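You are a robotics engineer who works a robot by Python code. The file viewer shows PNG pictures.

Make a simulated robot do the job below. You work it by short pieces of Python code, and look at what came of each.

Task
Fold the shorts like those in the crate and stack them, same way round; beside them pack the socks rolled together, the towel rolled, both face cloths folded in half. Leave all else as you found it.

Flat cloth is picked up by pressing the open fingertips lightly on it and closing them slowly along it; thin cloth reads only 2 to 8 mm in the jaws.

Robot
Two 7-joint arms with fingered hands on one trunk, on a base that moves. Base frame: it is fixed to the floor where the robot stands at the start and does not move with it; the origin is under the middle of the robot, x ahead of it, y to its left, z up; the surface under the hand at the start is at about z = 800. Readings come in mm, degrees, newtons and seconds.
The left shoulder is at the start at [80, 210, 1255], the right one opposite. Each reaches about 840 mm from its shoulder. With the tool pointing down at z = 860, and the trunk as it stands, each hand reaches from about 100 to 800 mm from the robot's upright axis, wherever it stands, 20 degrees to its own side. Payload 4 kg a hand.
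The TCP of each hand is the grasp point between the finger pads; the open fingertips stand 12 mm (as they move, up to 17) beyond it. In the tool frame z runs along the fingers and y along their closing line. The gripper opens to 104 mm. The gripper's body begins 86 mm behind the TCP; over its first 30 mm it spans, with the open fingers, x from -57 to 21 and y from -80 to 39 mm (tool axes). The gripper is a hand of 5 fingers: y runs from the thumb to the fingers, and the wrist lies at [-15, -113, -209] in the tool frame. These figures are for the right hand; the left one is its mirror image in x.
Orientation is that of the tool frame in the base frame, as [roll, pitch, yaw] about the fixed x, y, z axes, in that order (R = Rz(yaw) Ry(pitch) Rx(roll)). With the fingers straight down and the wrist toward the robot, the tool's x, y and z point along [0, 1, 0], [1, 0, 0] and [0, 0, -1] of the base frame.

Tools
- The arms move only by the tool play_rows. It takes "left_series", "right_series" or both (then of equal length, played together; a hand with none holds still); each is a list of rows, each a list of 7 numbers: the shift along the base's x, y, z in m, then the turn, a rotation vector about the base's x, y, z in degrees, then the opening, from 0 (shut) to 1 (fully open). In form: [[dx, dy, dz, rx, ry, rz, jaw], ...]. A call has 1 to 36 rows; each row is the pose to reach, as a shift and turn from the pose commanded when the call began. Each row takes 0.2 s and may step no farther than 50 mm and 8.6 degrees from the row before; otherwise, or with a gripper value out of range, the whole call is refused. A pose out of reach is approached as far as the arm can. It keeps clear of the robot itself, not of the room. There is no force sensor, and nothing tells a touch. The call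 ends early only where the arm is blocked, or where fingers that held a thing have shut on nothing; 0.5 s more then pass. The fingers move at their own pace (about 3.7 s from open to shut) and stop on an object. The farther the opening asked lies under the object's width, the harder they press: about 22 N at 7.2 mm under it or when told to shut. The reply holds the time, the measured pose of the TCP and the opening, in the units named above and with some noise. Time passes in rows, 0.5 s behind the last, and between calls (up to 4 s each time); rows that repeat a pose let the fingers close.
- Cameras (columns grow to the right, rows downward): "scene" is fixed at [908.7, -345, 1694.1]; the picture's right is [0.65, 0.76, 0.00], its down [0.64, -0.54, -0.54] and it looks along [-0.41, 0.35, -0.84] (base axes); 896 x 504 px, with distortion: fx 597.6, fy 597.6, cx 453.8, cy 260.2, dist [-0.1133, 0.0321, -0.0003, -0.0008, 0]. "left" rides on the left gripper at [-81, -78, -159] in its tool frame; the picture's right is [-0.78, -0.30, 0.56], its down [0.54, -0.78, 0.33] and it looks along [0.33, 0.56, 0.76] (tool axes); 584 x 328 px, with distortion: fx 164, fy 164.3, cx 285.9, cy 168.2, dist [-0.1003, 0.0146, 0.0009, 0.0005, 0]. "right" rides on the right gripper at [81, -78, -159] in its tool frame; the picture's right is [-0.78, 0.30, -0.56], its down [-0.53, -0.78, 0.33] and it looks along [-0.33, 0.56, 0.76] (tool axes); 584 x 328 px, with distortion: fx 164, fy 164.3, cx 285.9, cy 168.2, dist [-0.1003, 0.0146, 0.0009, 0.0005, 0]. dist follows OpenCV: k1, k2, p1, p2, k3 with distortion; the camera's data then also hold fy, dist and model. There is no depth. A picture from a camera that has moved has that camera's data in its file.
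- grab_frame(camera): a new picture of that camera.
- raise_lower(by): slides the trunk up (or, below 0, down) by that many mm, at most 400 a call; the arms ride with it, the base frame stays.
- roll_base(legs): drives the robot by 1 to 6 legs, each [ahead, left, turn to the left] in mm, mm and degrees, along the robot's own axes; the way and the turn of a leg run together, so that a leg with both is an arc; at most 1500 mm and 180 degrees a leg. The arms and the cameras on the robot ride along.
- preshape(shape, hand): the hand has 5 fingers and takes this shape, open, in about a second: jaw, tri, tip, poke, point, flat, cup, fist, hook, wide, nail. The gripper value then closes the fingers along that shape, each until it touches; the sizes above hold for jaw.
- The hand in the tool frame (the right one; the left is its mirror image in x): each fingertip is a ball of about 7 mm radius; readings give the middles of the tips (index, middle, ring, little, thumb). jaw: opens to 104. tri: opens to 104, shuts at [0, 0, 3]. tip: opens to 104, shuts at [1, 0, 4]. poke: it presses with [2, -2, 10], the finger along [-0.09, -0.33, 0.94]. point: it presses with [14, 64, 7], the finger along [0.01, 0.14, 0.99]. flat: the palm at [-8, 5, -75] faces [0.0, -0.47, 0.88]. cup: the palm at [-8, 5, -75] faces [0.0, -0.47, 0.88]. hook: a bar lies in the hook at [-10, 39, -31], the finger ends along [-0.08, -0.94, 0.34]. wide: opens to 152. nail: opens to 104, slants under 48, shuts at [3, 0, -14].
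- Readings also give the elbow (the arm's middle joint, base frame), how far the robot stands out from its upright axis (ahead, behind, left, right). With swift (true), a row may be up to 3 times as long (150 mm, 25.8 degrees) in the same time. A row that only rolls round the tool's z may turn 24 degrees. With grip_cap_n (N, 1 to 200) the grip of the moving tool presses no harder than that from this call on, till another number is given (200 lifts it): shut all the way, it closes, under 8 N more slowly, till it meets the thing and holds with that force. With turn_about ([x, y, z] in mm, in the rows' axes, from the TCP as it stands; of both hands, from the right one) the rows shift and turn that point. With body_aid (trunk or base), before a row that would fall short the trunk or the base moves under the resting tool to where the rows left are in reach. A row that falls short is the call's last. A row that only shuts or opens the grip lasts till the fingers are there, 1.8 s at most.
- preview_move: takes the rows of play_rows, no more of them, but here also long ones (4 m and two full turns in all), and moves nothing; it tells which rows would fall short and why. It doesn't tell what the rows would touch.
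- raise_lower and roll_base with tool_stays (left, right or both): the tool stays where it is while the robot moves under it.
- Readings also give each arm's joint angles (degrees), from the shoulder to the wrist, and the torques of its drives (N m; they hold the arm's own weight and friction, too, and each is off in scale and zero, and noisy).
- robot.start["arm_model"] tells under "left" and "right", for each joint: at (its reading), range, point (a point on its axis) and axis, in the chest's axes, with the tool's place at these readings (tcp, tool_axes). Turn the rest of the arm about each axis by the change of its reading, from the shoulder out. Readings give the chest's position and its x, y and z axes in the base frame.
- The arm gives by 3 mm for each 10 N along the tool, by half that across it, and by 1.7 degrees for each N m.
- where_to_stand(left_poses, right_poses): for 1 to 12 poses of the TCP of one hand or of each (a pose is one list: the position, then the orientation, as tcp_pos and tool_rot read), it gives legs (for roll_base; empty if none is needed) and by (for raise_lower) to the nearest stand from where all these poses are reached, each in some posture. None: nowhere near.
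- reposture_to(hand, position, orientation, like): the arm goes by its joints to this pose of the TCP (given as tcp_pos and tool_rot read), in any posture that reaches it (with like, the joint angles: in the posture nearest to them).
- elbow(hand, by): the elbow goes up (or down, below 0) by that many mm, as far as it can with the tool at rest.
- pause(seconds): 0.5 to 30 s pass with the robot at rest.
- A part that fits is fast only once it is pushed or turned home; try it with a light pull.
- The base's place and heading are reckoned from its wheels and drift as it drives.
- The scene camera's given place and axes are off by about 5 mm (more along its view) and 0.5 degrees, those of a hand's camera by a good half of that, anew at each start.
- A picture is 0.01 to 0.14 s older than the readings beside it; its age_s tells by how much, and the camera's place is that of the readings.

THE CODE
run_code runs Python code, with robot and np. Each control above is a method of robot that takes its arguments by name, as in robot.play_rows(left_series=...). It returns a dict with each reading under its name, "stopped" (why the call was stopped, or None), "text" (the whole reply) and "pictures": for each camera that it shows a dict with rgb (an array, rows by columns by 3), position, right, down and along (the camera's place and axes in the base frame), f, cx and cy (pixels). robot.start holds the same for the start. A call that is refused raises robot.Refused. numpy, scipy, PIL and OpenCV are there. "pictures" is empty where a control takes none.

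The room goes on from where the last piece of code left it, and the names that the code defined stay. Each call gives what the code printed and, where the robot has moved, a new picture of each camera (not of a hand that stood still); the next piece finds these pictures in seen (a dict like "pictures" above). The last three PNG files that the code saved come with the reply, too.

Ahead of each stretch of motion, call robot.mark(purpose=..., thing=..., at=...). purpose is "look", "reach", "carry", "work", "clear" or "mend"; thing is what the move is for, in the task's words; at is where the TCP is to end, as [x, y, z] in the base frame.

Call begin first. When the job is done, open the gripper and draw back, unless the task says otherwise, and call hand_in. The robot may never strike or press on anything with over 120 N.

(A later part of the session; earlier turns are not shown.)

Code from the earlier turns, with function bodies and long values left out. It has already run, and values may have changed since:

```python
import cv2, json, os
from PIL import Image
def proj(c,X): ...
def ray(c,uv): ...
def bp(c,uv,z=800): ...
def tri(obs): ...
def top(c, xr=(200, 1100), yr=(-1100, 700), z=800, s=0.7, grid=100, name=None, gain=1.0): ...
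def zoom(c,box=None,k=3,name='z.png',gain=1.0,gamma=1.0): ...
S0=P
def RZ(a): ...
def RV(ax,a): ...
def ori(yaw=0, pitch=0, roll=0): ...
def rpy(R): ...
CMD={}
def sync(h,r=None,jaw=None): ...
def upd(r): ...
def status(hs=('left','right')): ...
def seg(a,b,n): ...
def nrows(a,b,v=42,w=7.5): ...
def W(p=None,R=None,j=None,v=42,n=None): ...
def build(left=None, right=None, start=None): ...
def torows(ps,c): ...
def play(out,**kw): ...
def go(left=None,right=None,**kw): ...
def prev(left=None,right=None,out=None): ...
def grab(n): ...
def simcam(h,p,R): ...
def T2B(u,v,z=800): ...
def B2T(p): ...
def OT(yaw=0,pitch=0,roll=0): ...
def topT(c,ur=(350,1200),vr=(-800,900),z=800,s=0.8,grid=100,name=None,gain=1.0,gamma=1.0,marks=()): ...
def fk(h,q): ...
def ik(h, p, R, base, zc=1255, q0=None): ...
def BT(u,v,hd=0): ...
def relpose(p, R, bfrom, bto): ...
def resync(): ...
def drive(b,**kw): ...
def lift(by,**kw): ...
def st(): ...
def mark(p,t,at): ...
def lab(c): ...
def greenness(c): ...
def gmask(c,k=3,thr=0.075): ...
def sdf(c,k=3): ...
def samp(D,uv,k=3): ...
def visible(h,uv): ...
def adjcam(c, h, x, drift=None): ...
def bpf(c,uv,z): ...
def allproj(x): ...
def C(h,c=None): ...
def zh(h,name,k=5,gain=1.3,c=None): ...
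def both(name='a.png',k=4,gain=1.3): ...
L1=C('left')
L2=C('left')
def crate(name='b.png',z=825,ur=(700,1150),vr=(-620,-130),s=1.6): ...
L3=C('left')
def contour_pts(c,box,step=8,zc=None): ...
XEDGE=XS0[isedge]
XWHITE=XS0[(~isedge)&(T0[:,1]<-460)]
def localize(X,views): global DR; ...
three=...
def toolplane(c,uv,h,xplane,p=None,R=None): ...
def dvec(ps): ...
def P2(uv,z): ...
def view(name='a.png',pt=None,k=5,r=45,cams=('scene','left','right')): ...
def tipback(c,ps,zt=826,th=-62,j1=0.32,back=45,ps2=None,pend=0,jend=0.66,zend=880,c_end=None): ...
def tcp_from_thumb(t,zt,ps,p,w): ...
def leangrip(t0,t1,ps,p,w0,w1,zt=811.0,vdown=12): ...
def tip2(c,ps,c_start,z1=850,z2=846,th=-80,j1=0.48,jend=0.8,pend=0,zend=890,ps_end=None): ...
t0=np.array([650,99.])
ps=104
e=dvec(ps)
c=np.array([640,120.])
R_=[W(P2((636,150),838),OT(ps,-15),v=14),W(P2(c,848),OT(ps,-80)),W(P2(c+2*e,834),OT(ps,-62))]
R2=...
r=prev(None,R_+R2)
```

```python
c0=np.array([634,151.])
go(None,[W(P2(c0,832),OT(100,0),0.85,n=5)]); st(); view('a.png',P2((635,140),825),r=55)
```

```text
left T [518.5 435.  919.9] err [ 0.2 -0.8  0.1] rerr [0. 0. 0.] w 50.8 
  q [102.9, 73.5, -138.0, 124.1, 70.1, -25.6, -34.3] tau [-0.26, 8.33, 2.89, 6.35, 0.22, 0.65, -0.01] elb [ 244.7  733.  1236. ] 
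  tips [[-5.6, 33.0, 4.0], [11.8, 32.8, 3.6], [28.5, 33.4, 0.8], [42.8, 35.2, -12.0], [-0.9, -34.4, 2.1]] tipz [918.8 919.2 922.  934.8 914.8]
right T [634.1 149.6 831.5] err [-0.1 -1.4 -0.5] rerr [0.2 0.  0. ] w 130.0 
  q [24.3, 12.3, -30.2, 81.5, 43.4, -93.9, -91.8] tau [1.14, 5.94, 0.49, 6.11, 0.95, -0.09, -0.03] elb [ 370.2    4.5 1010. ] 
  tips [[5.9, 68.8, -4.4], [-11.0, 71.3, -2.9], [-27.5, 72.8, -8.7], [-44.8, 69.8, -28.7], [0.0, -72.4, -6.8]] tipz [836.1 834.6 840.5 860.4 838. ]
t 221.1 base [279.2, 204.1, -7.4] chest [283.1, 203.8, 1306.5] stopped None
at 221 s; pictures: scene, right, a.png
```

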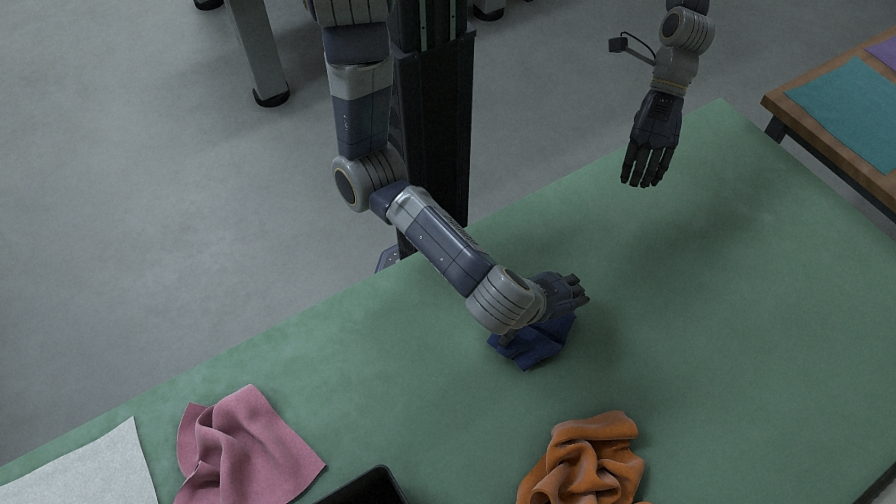

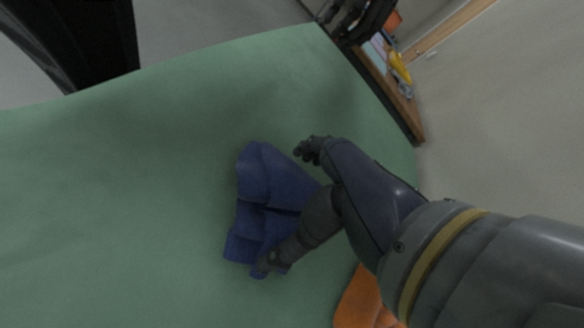

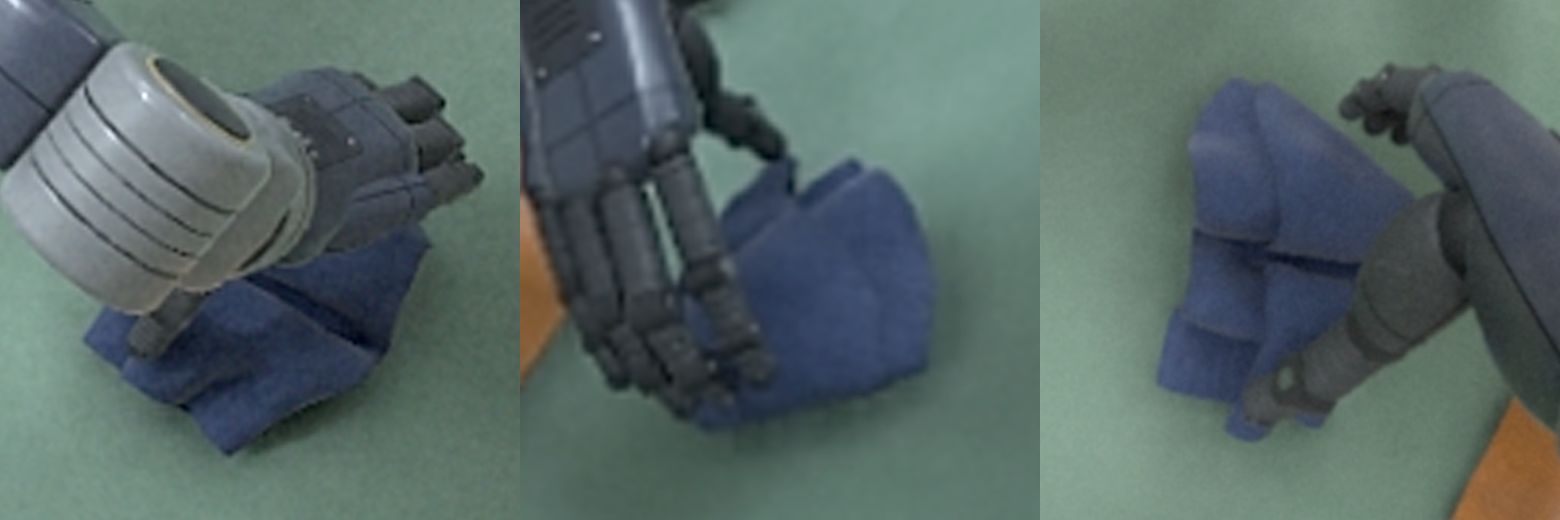

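```python
R_=[W(P2(c0,807.5),OT(100,2),v=9),W(P2(c0,811.5),j=115/152,n=3),W(P2(c0,815),j=102/152,n=2),W(P2(c0,815.5),j=45/152,n=10),W(j=0,n=5)]
go(None,R_,grip_cap_n=6); st(); view('a.png',P2((635,150),825),r=50)
```

```text
left T [518.4 435.  919.9] err [ 0.1 -0.8  0.1] rerr [0. 0. 0.] w 50.8 
  q [102.9, 73.5, -138.0, 124.0, 70.1, -25.6, -34.3] tau [-0.12, 8.61, 3.02, 6.35, 0.2, 0.64, -0.01] elb [ 245.7  733.2 1236. ] 
  tips [[-5.6, 33.0, 4.0], [11.8, 32.8, 3.6], [28.5, 33.4, 0.8], [42.8, 35.2, -12.0], [-0.9, -34.4, 2.1]] tipz [918.8 919.2 922.  934.8 914.8]
right T [634.7 149.6 816.5] err [ 0.4 -1.5  1. ] rerr [-0.3 -0.2 -0. ] w 92.4 
  q [24.5, 12.1, -29.6, 78.1, 44.6, -91.9, -94.9] tau [0.63, 4.99, -0.02, 4.88, 0.87, -0.02, -0.04] elb [ 369.1    5.3 1010. ] 
  tips [[5.7, 49.0, 4.8], [-10.8, 50.0, 4.7], [-27.3, 47.0, 0.2], [-42.4, 47.1, -15.6], [-0.5, -47.4, 5.6]] tipz [813.1 813.3 817.8 833.6 809.5]
t 226.1 base [279.2, 204.1, -7.4] chest [282.8, 203.8, 1306.5] stopped None
at 226 s; pictures: scene, right, a.png
```

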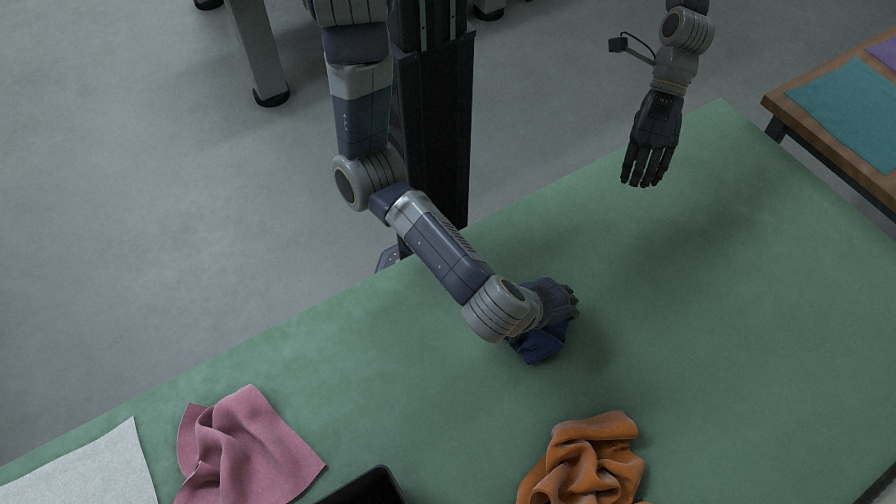

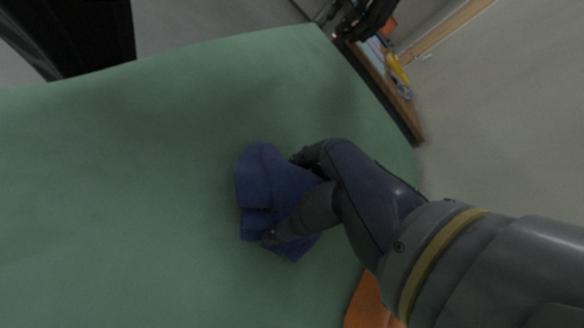

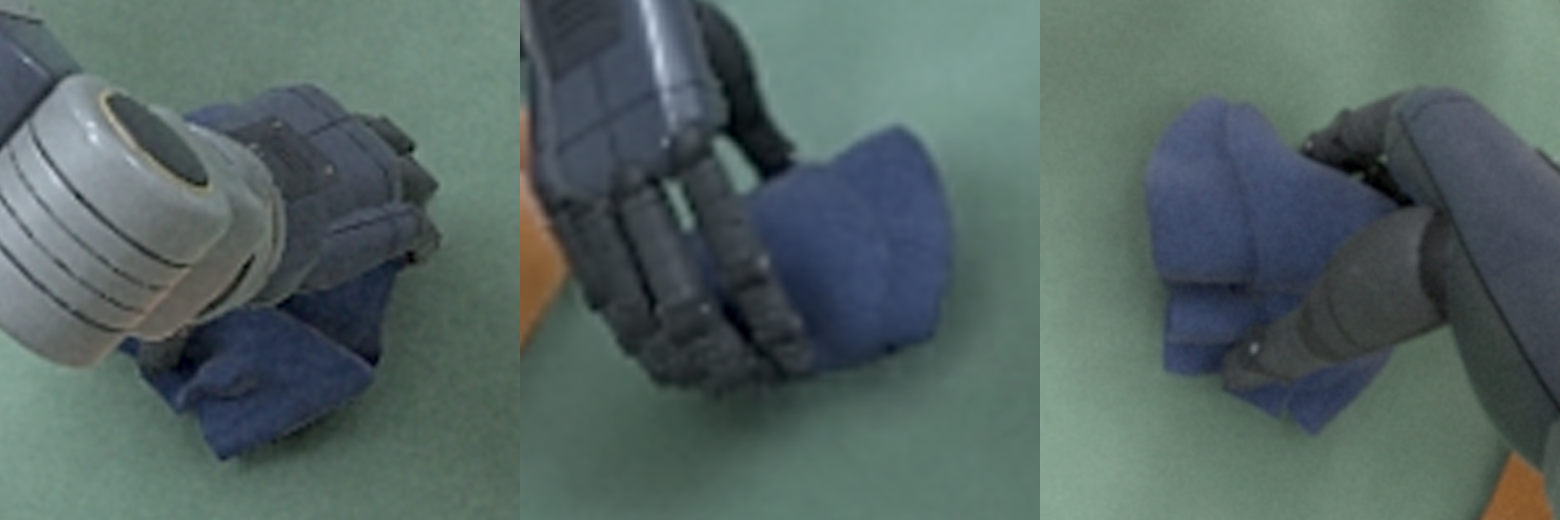

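```python
go(None,[W(P2(c0,817),j=0,n=8)],grip_cap_n=9); st(); view('a.png',P2((635,150),825),r=50)
```

```text
left T [518.6 435.  919.9] err [ 0.3 -0.8  0.1] rerr [0. 0. 0.] w 50.8 
  q [102.9, 73.5, -138.0, 124.1, 70.1, -25.6, -34.3] tau [-0.16, 8.57, 3.01, 6.41, 0.21, 0.63, 0.0] elb [ 244.7  733.  1236. ] 
  tips [[-5.6, 33.0, 4.0], [11.8, 32.8, 3.6], [28.5, 33.4, 0.8], [42.8, 35.2, -12.0], [-0.9, -34.4, 2.1]] tipz [918.8 919.2 922.  934.8 914.8]
right T [634.2 149.7 816.6] err [ 0.  -1.3 -0.4] rerr [ 0.  -0.1  0. ] w 74.6 
  q [24.6, 12.1, -29.5, 78.1, 44.8, -92.0, -94.9] tau [0.86, 5.6, 0.32, 5.43, 1.03, -0.01, -0.05] elb [ 369.1    5.3 1010. ] 
  tips [[6.3, 40.6, 4.9], [-10.7, 45.3, 3.8], [-26.2, 44.4, -0.2], [-43.2, 44.5, -12.9], [0.4, -36.0, 3.3]] tipz [813.1 814.4 818.4 831.1 812. ]
t 228.2 base [279.2, 204.1, -7.4] chest [283.1, 203.8, 1306.5] stopped None
at 229 s; pictures: scene, right, a.png
```

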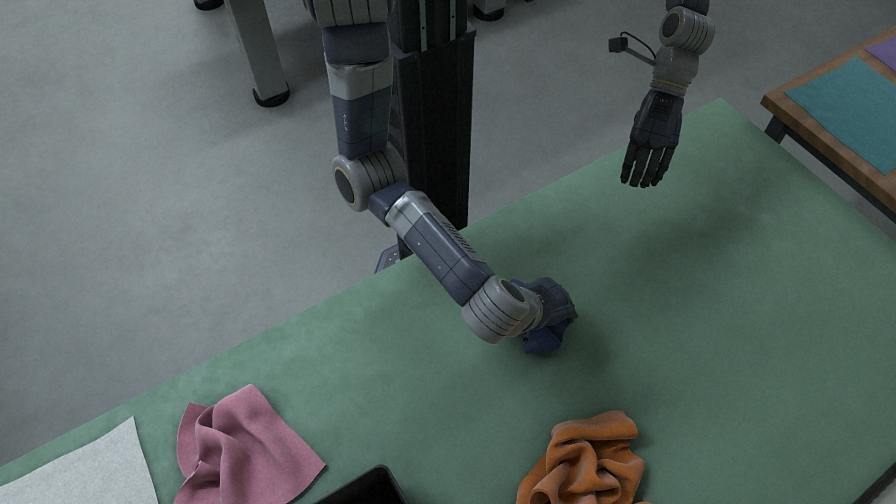

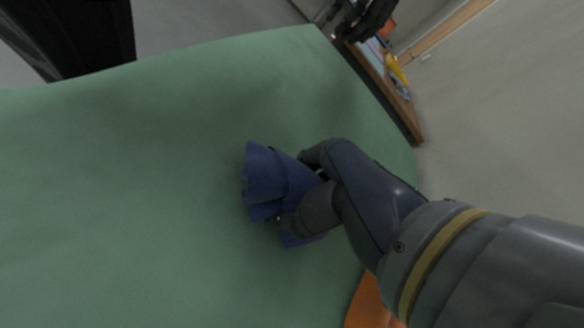

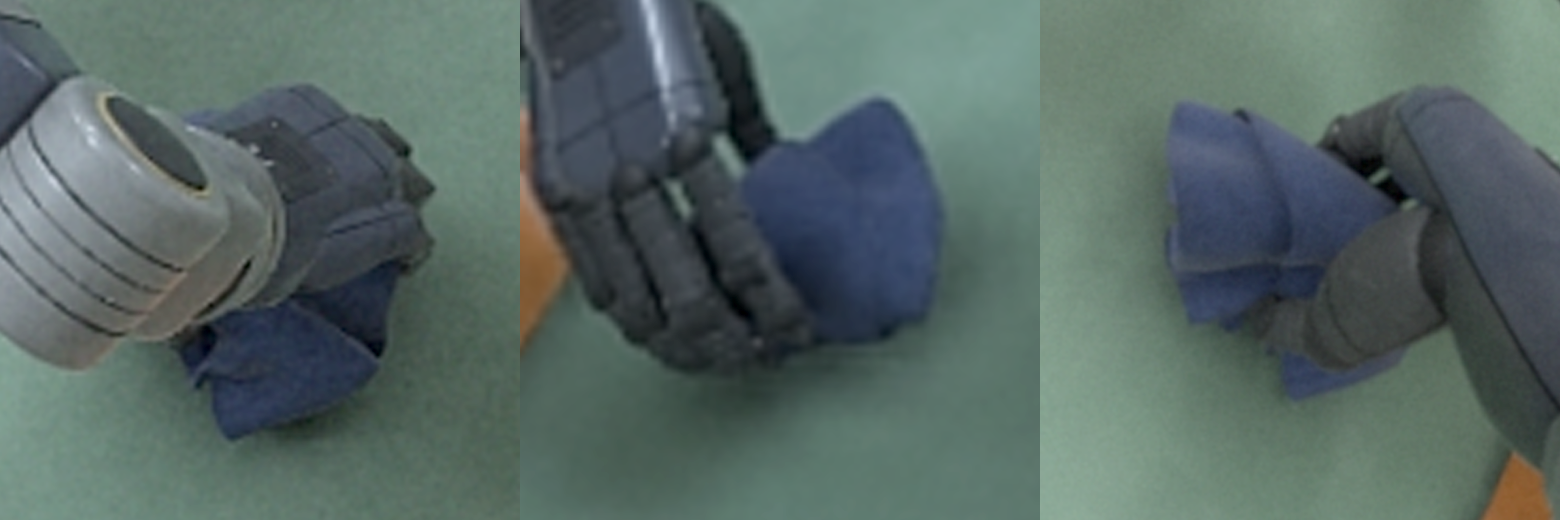

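```python
mark('carry','socks',T2B(1062,-478,835))
R_=[W(P2(c0,850),v=14),W(T2B(660,170,985),OT(5,22))]
r=prev(None,R_)
if 'every row is in reach' in r['text']:
    go(None,R_); st(); view('a.png',T2B(650,170,995),r=45)
```

```text
16 rows: every row is in reach
right fingertips at the last pose, as now bent (base frame): [[698.0, 77.0, 988.0], [698.0, 60.0, 990.0], [694.0, 44.0, 991.0], [689.0, 28.0, 1003.0], [662.0, 74.0, 977.0]]
left T [518.4 435.3 919.9] err [ 0.1 -0.5  0.1] rerr [0. 0. 0.] w 50.8 
  q [102.8, 73.4, -138.0, 123.9, 70.1, -25.6, -34.3] tau [-0.35, 8.17, 2.99, 6.15, 0.25, 0.68, -0.02] elb [ 245.7  733.2 1236. ] 
  tips [[-5.6, 33.0, 4.0], [11.8, 32.8, 3.6], [28.5, 33.4, 0.8], [42.8, 35.2, -12.0], [-0.9, -34.4, 2.1]] tipz [918.8 919.2 922.  934.8 914.8]
right T [660.4 169.8 984.6] err [ 0.4 -0.2 -0.4] rerr [-0.2  0.  -0.1] w 14.2 
  q [28.3, -26.3, -47.6, 123.5, -28.0, -45.6, 9.2] tau [0.44, -0.42, -1.76, 6.57, -0.02, 1.35, -0.01] elb [ 196.6   86.3 1044. ] 
  tips [[5.3, 14.0, 3.8], [-11.7, 15.3, 4.2], [-27.3, 10.7, 1.3], [-43.0, 10.3, -12.7], [-1.8, -16.0, 3.3]] tipz [ 986.3  986.5  987.5 1000.4  975.6]
t 234.0 base [279.2, 204.1, -7.4] chest [282.5, 204.4, 1306.9] stopped None
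at 235 s; pictures: scene, right, a.png
```

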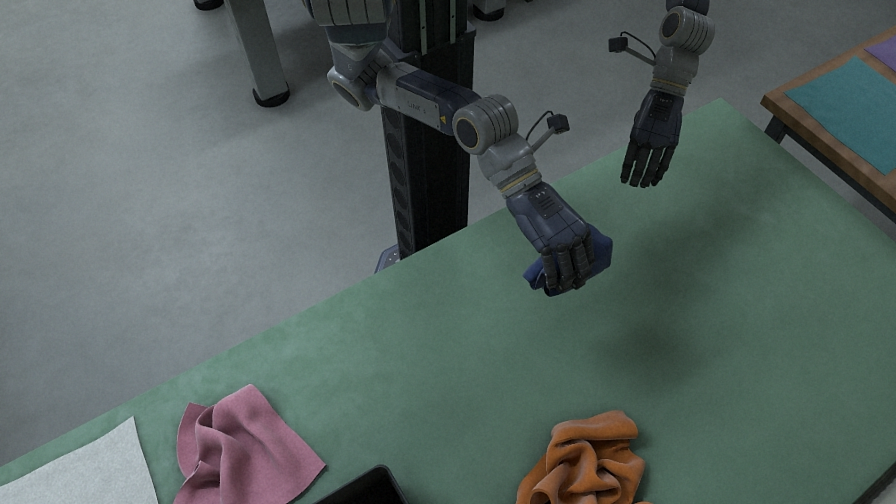

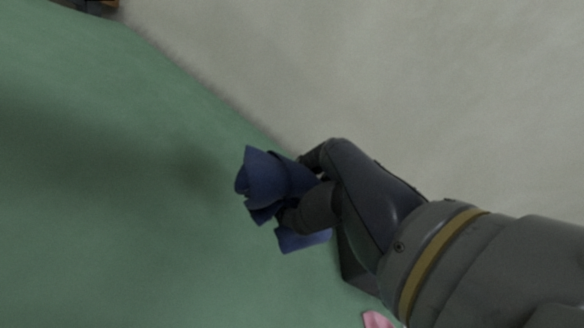

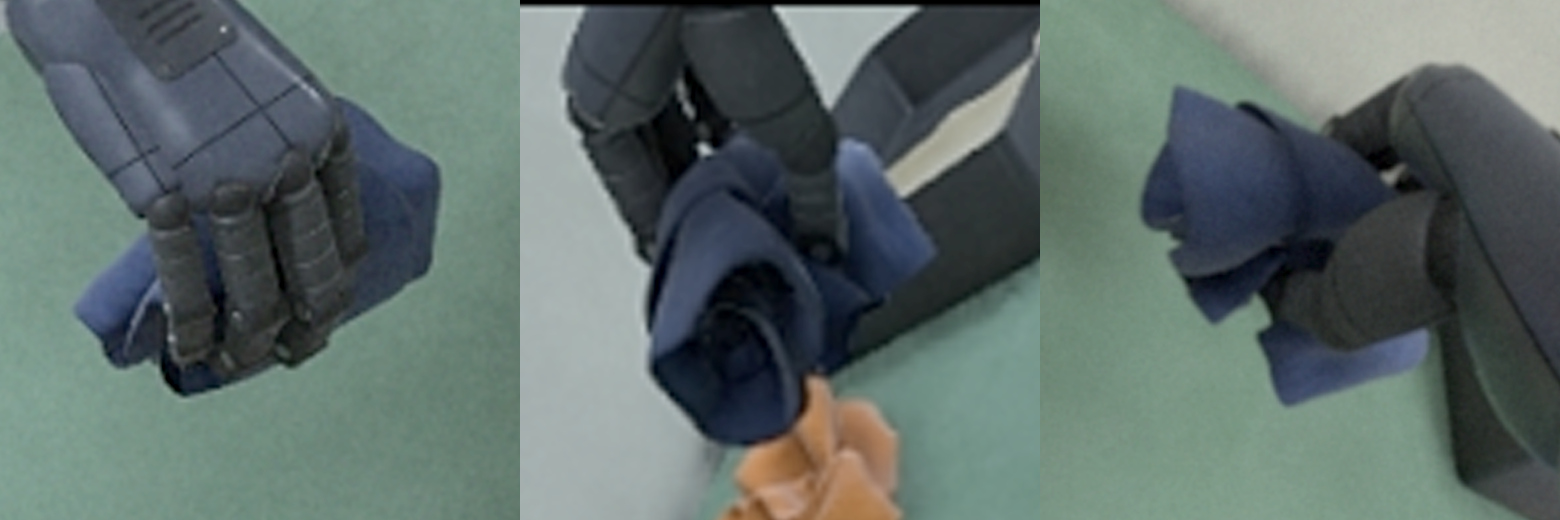

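```python
drive(BT(320,-330,0)); lift(-40); st()
localize(np.vstack([XEDGE,XWHITE]),[('left',grab('left')),('right',grab('right'))])
crate('b.png',z=810,ur=(700,1150),vr=(-800,-150),s=1.2)
R_=[W(T2B(900,-470,975),OT(0,32)),W(T2B(1045,-495,925),OT(0,35),v=35),W(T2B(1058,-495,865),v=20)]
r=prev(None,R_+[W(T2B(1058,-495,830))])
```

```text
base now [267.5, -363.3, -8.3] T [ 317.1 -320.9] 0.0 wanted [ 269.  -372.7   -8.3] None
left T [ 589.  -137.   880.6] err [0. 0. 0.] rerr [0. 0. 0.] w 50.8 
  q [102.8, 73.5, -137.8, 124.0, 70.2, -25.8, -34.3] tau [-0.36, 7.93, 2.73, 5.91, 0.09, 0.71, 0.0] elb [ 319.7  163.9 1196. ] 
  tips [[-5.6, 33.0, 4.0], [11.8, 32.8, 3.6], [28.5, 33.4, 0.8], [42.8, 35.2, -12.0], [-0.9, -34.4, 2.1]] tipz [879.5 879.9 882.7 895.5 875.5]
right T [ 727.2 -404.9  945.1] err [0. 0. 0.] rerr [0. 0. 0.] w 14.2 
  q [28.1, -26.2, -47.3, 123.7, -27.8, -45.7, 9.1] tau [1.2, -1.02, -1.81, 6.32, -0.08, 1.37, 0.0] elb [ 262.4 -482.2 1004. ] 
  tips [[5.3, 14.0, 3.8], [-11.7, 15.3, 4.2], [-27.3, 10.7, 1.3], [-43.0, 10.3, -12.7], [-1.8, -16.0, 3.3]] tipz [946.8 947.  948.  960.9 936. ]
t 241.3 base [267.5, -363.4, -8.4] chest [267.4, -368.6, 1266.8] stopped None
drift [-0.05 -3.8   0.41] n [149, 0] med 0.45
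15 rows: every row is in reach
right fingertips at the last pose, as now bent (base frame): [[990.0, -638.0, 834.0], [988.0, -655.0, 835.0], [981.0, -671.0, 835.0], [971.0, -685.0, 845.0], [964.0, -643.0, 818.0]]
at 241 s; pictures: scene, right, left, b.png
```

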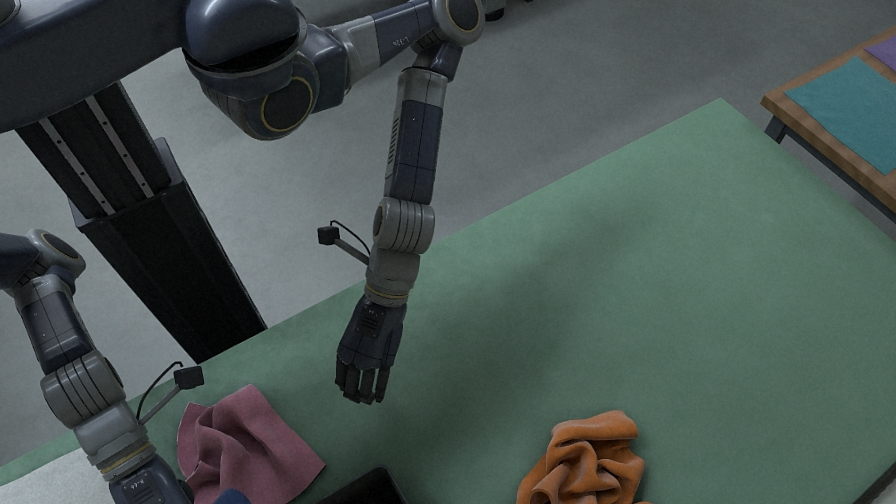

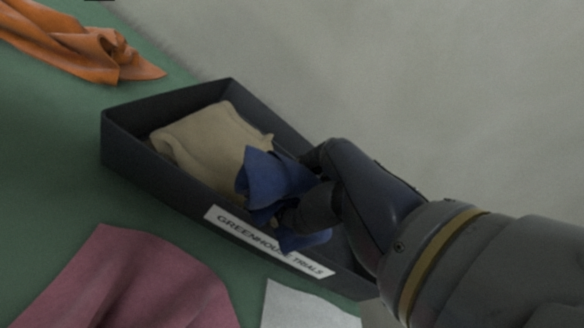

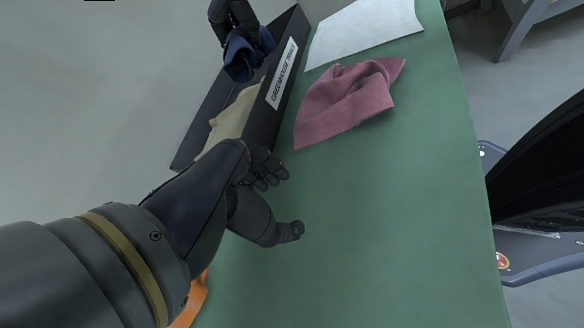

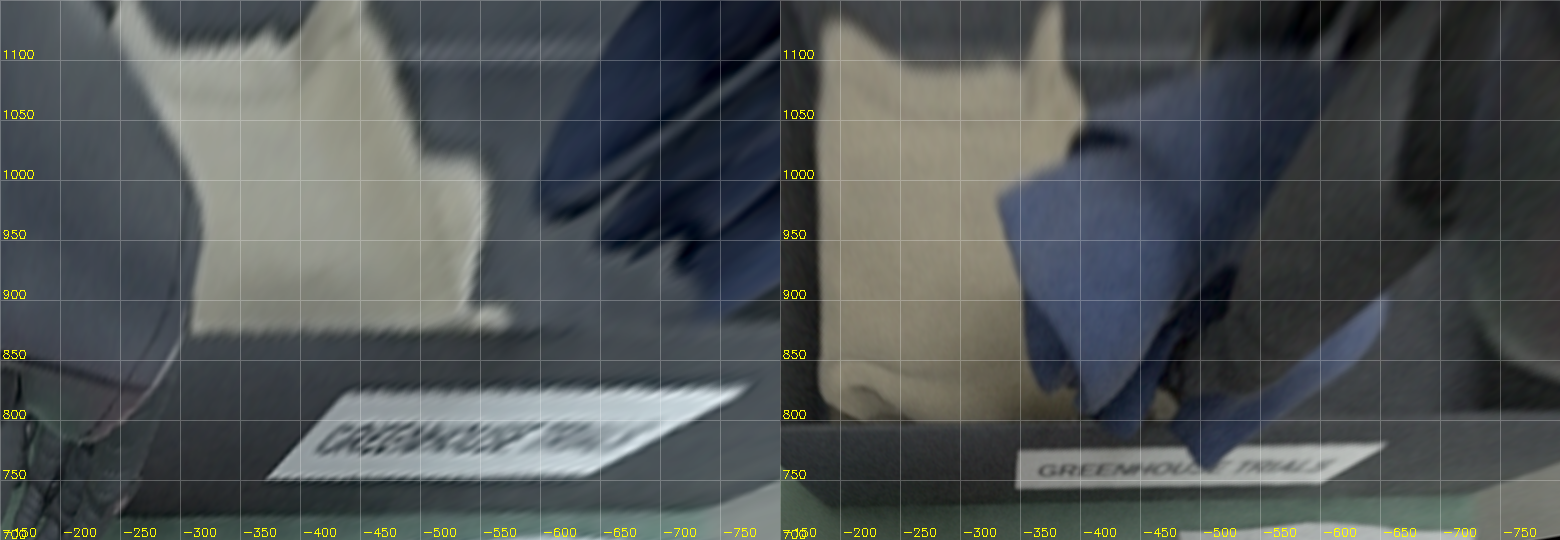

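```python
go(None,R_); st(); view('a.png',T2B(1045,-490,860),r=70,cams=('left','right'))
```

```text
left T [ 589.1 -137.1  879.7] err [ 0.  -0.1 -0.9] rerr [0. 0. 0.] w 50.8 
  q [103.0, 73.5, -138.1, 124.1, 70.1, -25.6, -34.5] tau [-0.17, 8.42, 2.91, 6.32, 0.24, 0.65, -0.01] elb [ 318.7  163.7 1196. ] 
  tips [[-5.6, 33.0, 4.0], [11.8, 32.8, 3.6], [28.5, 33.4, 0.8], [42.8, 35.2, -12.0], [-0.9, -34.4, 2.1]] tipz [878.6 879.  881.8 894.6 874.6]
right T [1058.9 -494.9  864.1] err [ 0.9 -0.1 -0.9] rerr [-0.2  0.1  0.1] w 14.2 
  q [9.1, 35.4, -27.8, 46.0, -40.2, -12.3, 58.8] tau [1.17, 12.68, 0.62, 7.32, -0.11, 0.64, -0.01] elb [ 552.4 -572.3 1012. ] 
  tips [[5.3, 14.0, 3.8], [-11.7, 15.3, 4.2], [-27.3, 10.6, 0.9], [-43.0, 10.3, -12.7], [-1.8, -16.0, 3.3]] tipz [869.  869.5 869.5 880.6 852.2]
t 244.7 base [267.5, -363.4, -8.4] chest [269.1, -369.0, 1266.8] stopped None
at 245 s; pictures: scene, right, a.png
```

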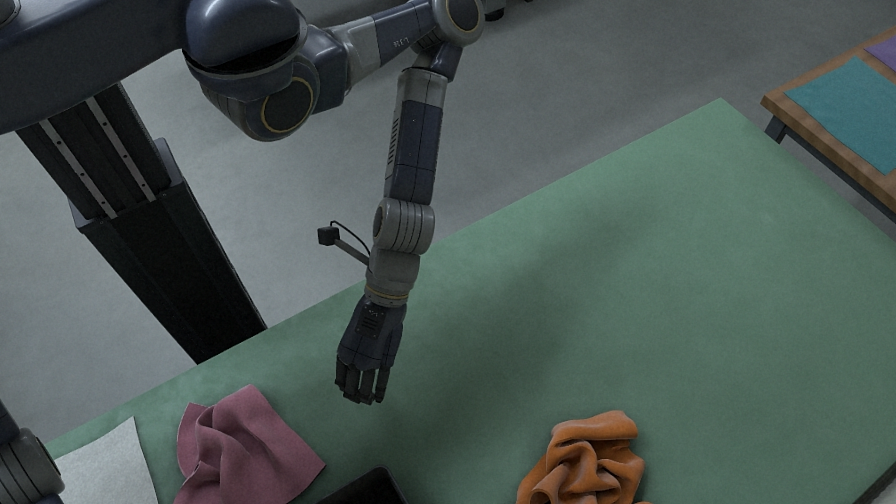

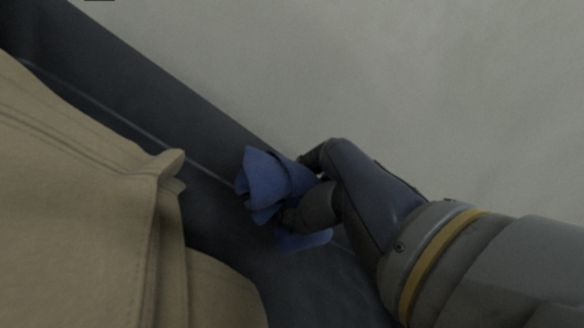

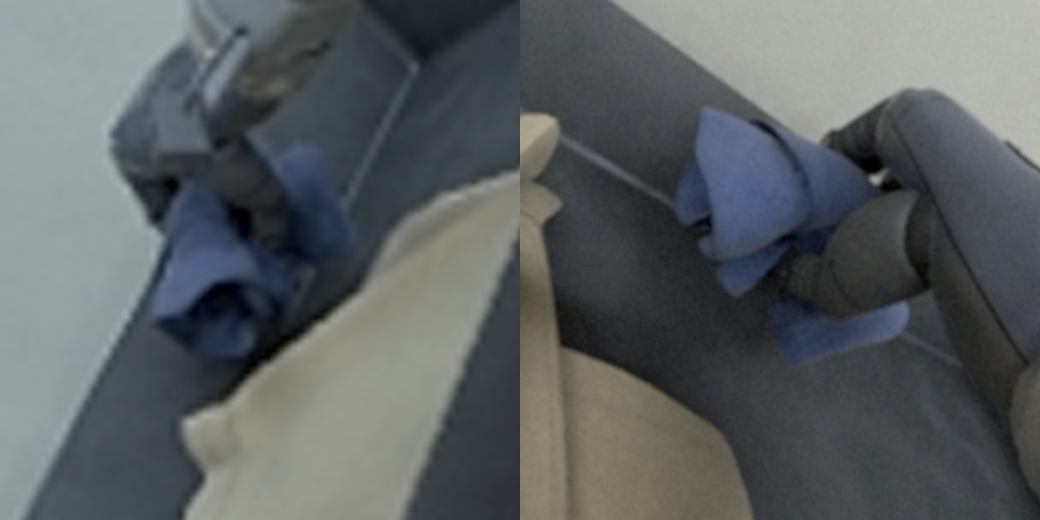

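```python
R_=[W(T2B(1064,-495,840),v=12),W(T2B(1052,-495,829),v=7)]
go(None,R_); st()
mark('clear','socks',T2B(900,-520,1000))
R2=[W(T2B(1046,-495,841),j=0.42,n=8),W(T2B(1020,-495,862),j=0.5,v=12),W(T2B(1010,-497,920),OT(0,25),j=0.5,v=22),W(T2B(900,-560,1000),OT(0,8),v=40)]
go(None,R2); st(); view('a.png',T2B(1040,-490,830),r=60,cams=('left','right')); topT(C('right',grab('right')),(700,1150),(-800,-150),z=825,s=1.8,gamma=0.7,grid=50,name='b.png')
```

```text
left T [ 589.1 -137.1  879.7] err [ 0.  -0.1 -0.9] rerr [0. 0. 0.] w 50.8 
  q [103.0, 73.5, -138.1, 124.0, 70.1, -25.6, -34.5] tau [-0.28, 8.35, 2.93, 6.35, 0.22, 0.63, 0.0] elb [ 318.7  163.7 1196. ] 
  tips [[-5.6, 33.0, 4.0], [11.8, 32.8, 3.6], [28.5, 33.4, 0.8], [42.8, 35.2, -12.0], [-0.9, -34.4, 2.1]] tipz [878.6 879.  881.8 894.6 874.6]
right T [1052.3 -494.6  828.6] err [ 0.4  0.4 -0.4] rerr [-0.2  0.1  0.1] w 14.2 
  q [-1.1, 33.7, -6.0, 39.2, -77.6, -4.8, 82.3] tau [1.17, 12.11, -0.44, 7.33, 0.03, 0.07, 0.0] elb [ 546.2 -536.8 1006. ] 
  tips [[5.3, 14.0, 3.8], [-11.7, 15.3, 4.2], [-27.3, 10.6, 0.9], [-43.0, 10.3, -12.7], [-1.8, -16.0, 3.3]] tipz [833.5 834.  834.  845.1 816.7]
t 247.2 base [267.5, -363.4, -8.4] chest [268.9, -369.0, 1266.7] stopped None
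left T [ 589.3 -137.3  879.7] err [ 0.2 -0.3 -0.9] rerr [0. 0. 0.] w 50.8 
  q [103.0, 73.5, -138.0, 124.0, 70.2, -25.6, -34.5] tau [-0.22, 8.09, 2.86, 6.38, 0.17, 0.63, -0.01] elb [ 318.7  163.7 1196. ] 
  tips [[-5.6, 33.0, 4.0], [11.8, 32.8, 3.6], [28.5, 33.4, 0.8], [42.8, 35.2, -12.0], [-0.9, -34.4, 2.1]] tipz [878.6 879.  881.8 894.6 874.6]
right T [ 899.2 -559.6  999.7] err [-0.7  0.6 -0.3] rerr [-0.1  0.2  0.2] w 77.9 
  q [39.4, 38.3, -46.3, 96.7, 19.1, -77.8, 15.1] tau [0.46, 10.42, 2.63, 4.82, -0.32, 0.93, 0.04] elb [ 522.8 -660.4 1023. ] 
  tips [[5.8, 44.7, 4.4], [-10.1, 45.3, 3.9], [-27.6, 46.4, -0.2], [-43.6, 46.6, -14.0], [-0.3, -45.3, 3.0]] tipz [1001.4 1002.  1006.2 1020.   990.6]
t 251.5 base [267.5, -363.4, -8.4] chest [268.7, -369.4, 1266.5] stopped None
at 252 s; pictures: scene, right, a.png, b.png
```

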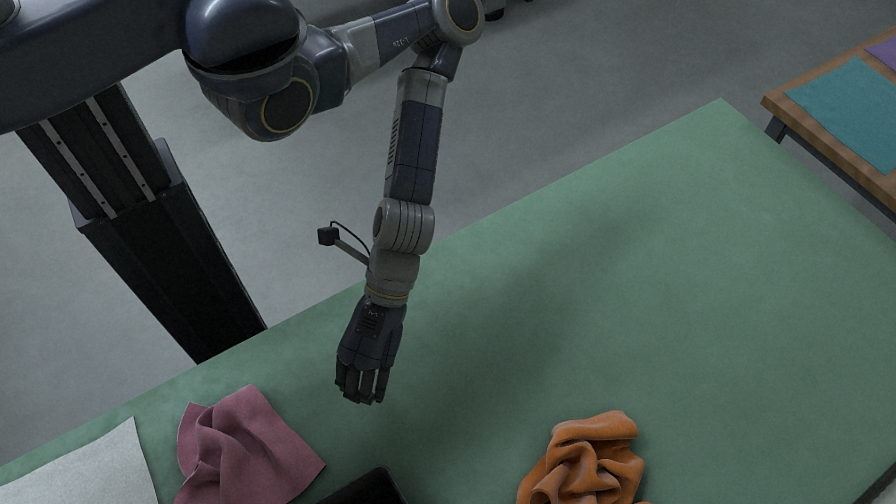

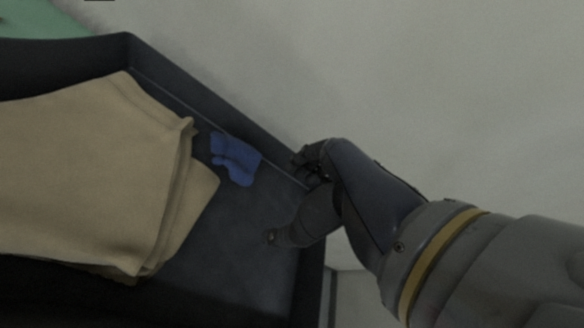

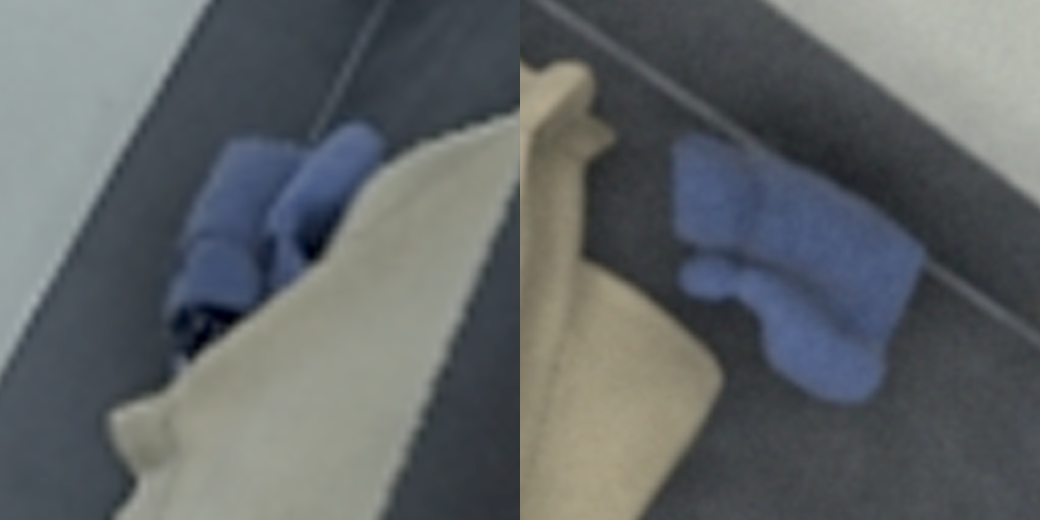

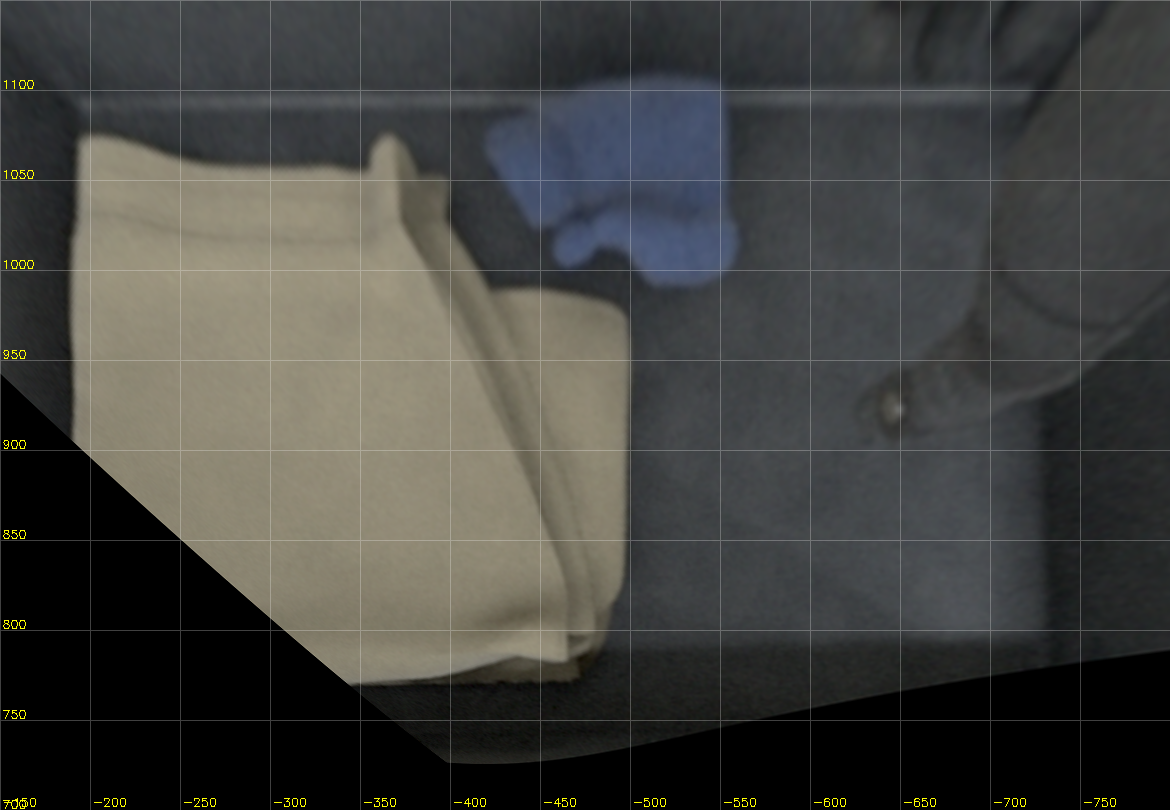

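```python
fs=sorted(os.listdir('pics')); print(len(fs),fs[:6],fs[-6:])
zoom(seen['scene'],(490,390,680,504),7,'a.png',gain=1.4)
def crop(c,pt,r=170,sz=520,g=1.1):
    uv=proj(c,pt); d=(pt-c['position'])@c['along']; rr=min(130,r*c['f']/abs(d)); h_=sz/2
    M=np.array([[h_/rr,0,h_-uv[0]*h_/rr],[0,h_/rr,h_-uv[1]*h_/rr]])
    return np.clip(cv2.warpAffine(np.ascontiguousarray(c['rgb']),M,(sz,sz),flags=cv2.INTER_CUBIC)*g,0,255).astype(np.uint8)
pt=T2B(910,50,830)
Image.fromarray(np.vstack([np.hstack([crop(c_,pt) for c_ in (S0['left'],S0['right'],L1)]),np.hstack([crop(c_,pt) for c_ in (L2,R2,L3)])])).save('b.png')
```

```text
694 ['000_left.json', '000_left.png', '000_right.json', '000_right.png', '000_scene.json', '000_scene.png'] ['348_left.json', '348_left.png', '348_right.json', '348_right.png', '348_scene.json', '348_scene.png']
Traceback (most recent call last):
  File "code68", line 9, in <module>
    Image.fromarray(np.vstack([np.hstack([crop(c_,pt) for c_ in (S0['left'],S0['right'],L1)]),np.hstack([crop(c_,pt) for c_ in (L2,R2,L3)])])).save('b.png')
                                                                                                         ~~~~^^^^^^^
  File "code68", line 5, in crop
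    uv=proj(c,pt); d=(pt-c['position'])@c['along']; rr=min(130,r*c['f']/abs(d)); h_=sz/2
  File "code2", line 3, in proj
    X=np.asarray(X,float); d=X-c['position']
                               ~^^^^^^^^^^^^
TypeError: list indices must be integers or slices, not str
at 252 s; pictures: a.png
```

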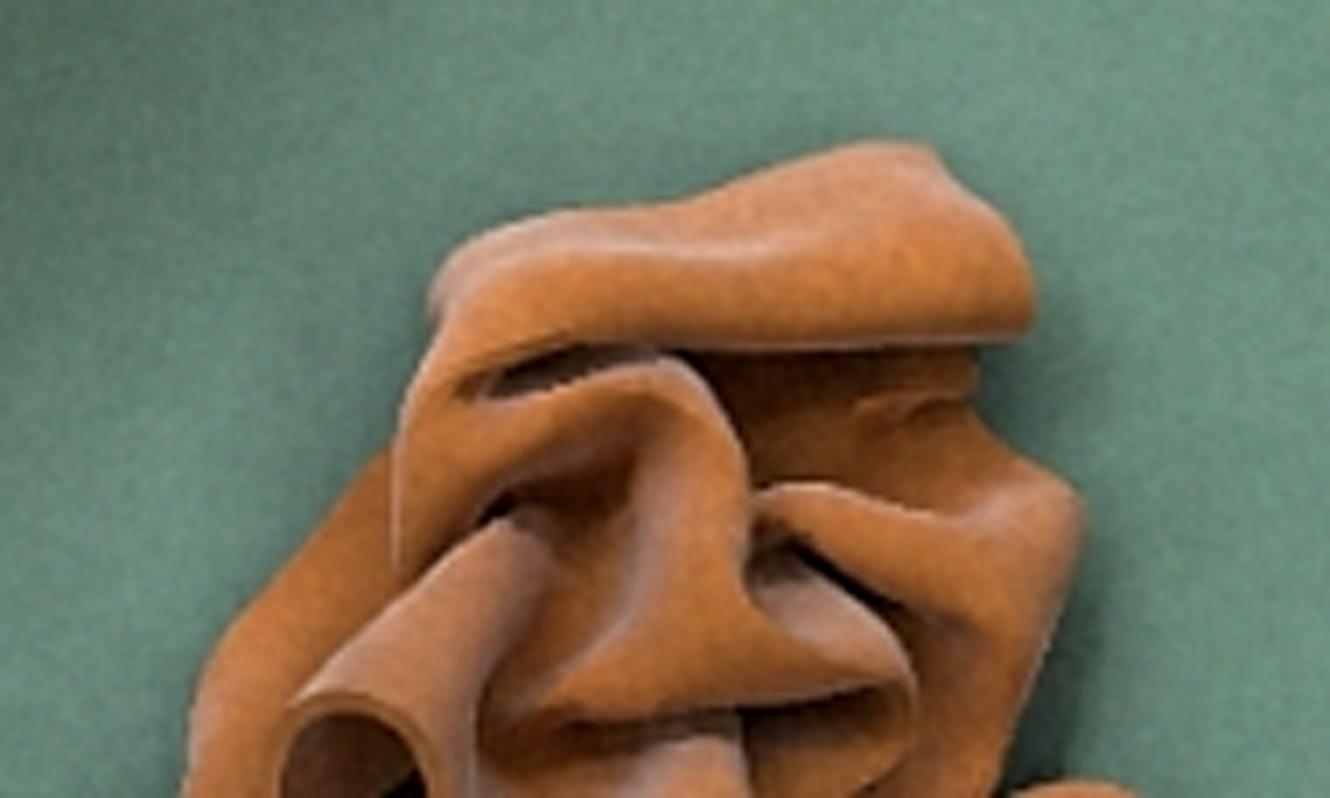

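```python
print(open('pics/348_left.json').read()[:600])
def load(n,h):
    j=json.load(open(f'pics/{n:03d}_{h}.json')); c=dict(S0[h])
    j=j.get('camera',j)
    for k in ('position','right','down','along'): c[k]=np.array(j[k],float)
    c['rgb']=np.array(Image.open(f'pics/{n:03d}_{h}.png').convert('RGB')); return c
def omask(c):
    im=c['rgb'].astype(float); return (im[...,0]>1.45*im[...,1])&(im[...,1]>1.25*im[...,2])&(im[...,0]>70)
res=[]
for f in fs:
    if f.endswith('png') and 'scene' not in f:
        n=int(f[:3]);h=f[4:-4]
        try: c=load(n,h)
        except Exception as ex: continue
        res.append((int(omask(c).sum()),n,h,B2T(c['position'])))
res.sort(key=lambda t:-t[0]); sel=[]
for r_ in res:
    if all(np.linalg.norm(r_[3]-s_[3])>130 for s_ in sel): sel.append(r_)
sel=sel[:9]; print(sel)
ims=[crop(load(n,h),pt,g=1.15) for _,n,h,_ in sel]
Image.fromarray(np.vstack([np.hstack(ims[i:i+3]) for i in (0,3,6)])).save('b.png')
```

```text
{"position": [450.1, -175.1, 1031.7], "right": [-0.8055, -0.1312, -0.5778], "down": [0.1399, 0.9056, -0.4006], "along": [0.5759, -0.4035, -0.7111], "f": 164.0, "cx": 285.9, "cy": 168.2, "fy": 164.3, "dist": [-0.1003, 0.0146, 0.0009, 0.0005, 0], "model": "radial", "age_s": 0.041}
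[(6174, 338, 'right', array([ 589.7, -333.7, 1063.1])), (6154, 81, 'right', array([ 641. ,   75.1, 1029.5])), (4079, 168, 'left', array([ 614.1,  220. , 1042.3])), (3210, 115, 'right', array([ 834.5, -395.4, 1142. ])), (2383, 151, 'right', array([ 434.5, -101.2,  968.4])), (2254, 13, 'left', array([ 390.7,   96. , 1115.8])), (2216, 64, 'right', array([ 805.3,  217.4, 1028.1])), (1587, 5, 'right', array([ 324.2, -202.7, 1171.3])), (1462, 110, 'left', array([ 669. , -290.7, 1333.5]))]
at 252 s; pictures: b.png
```

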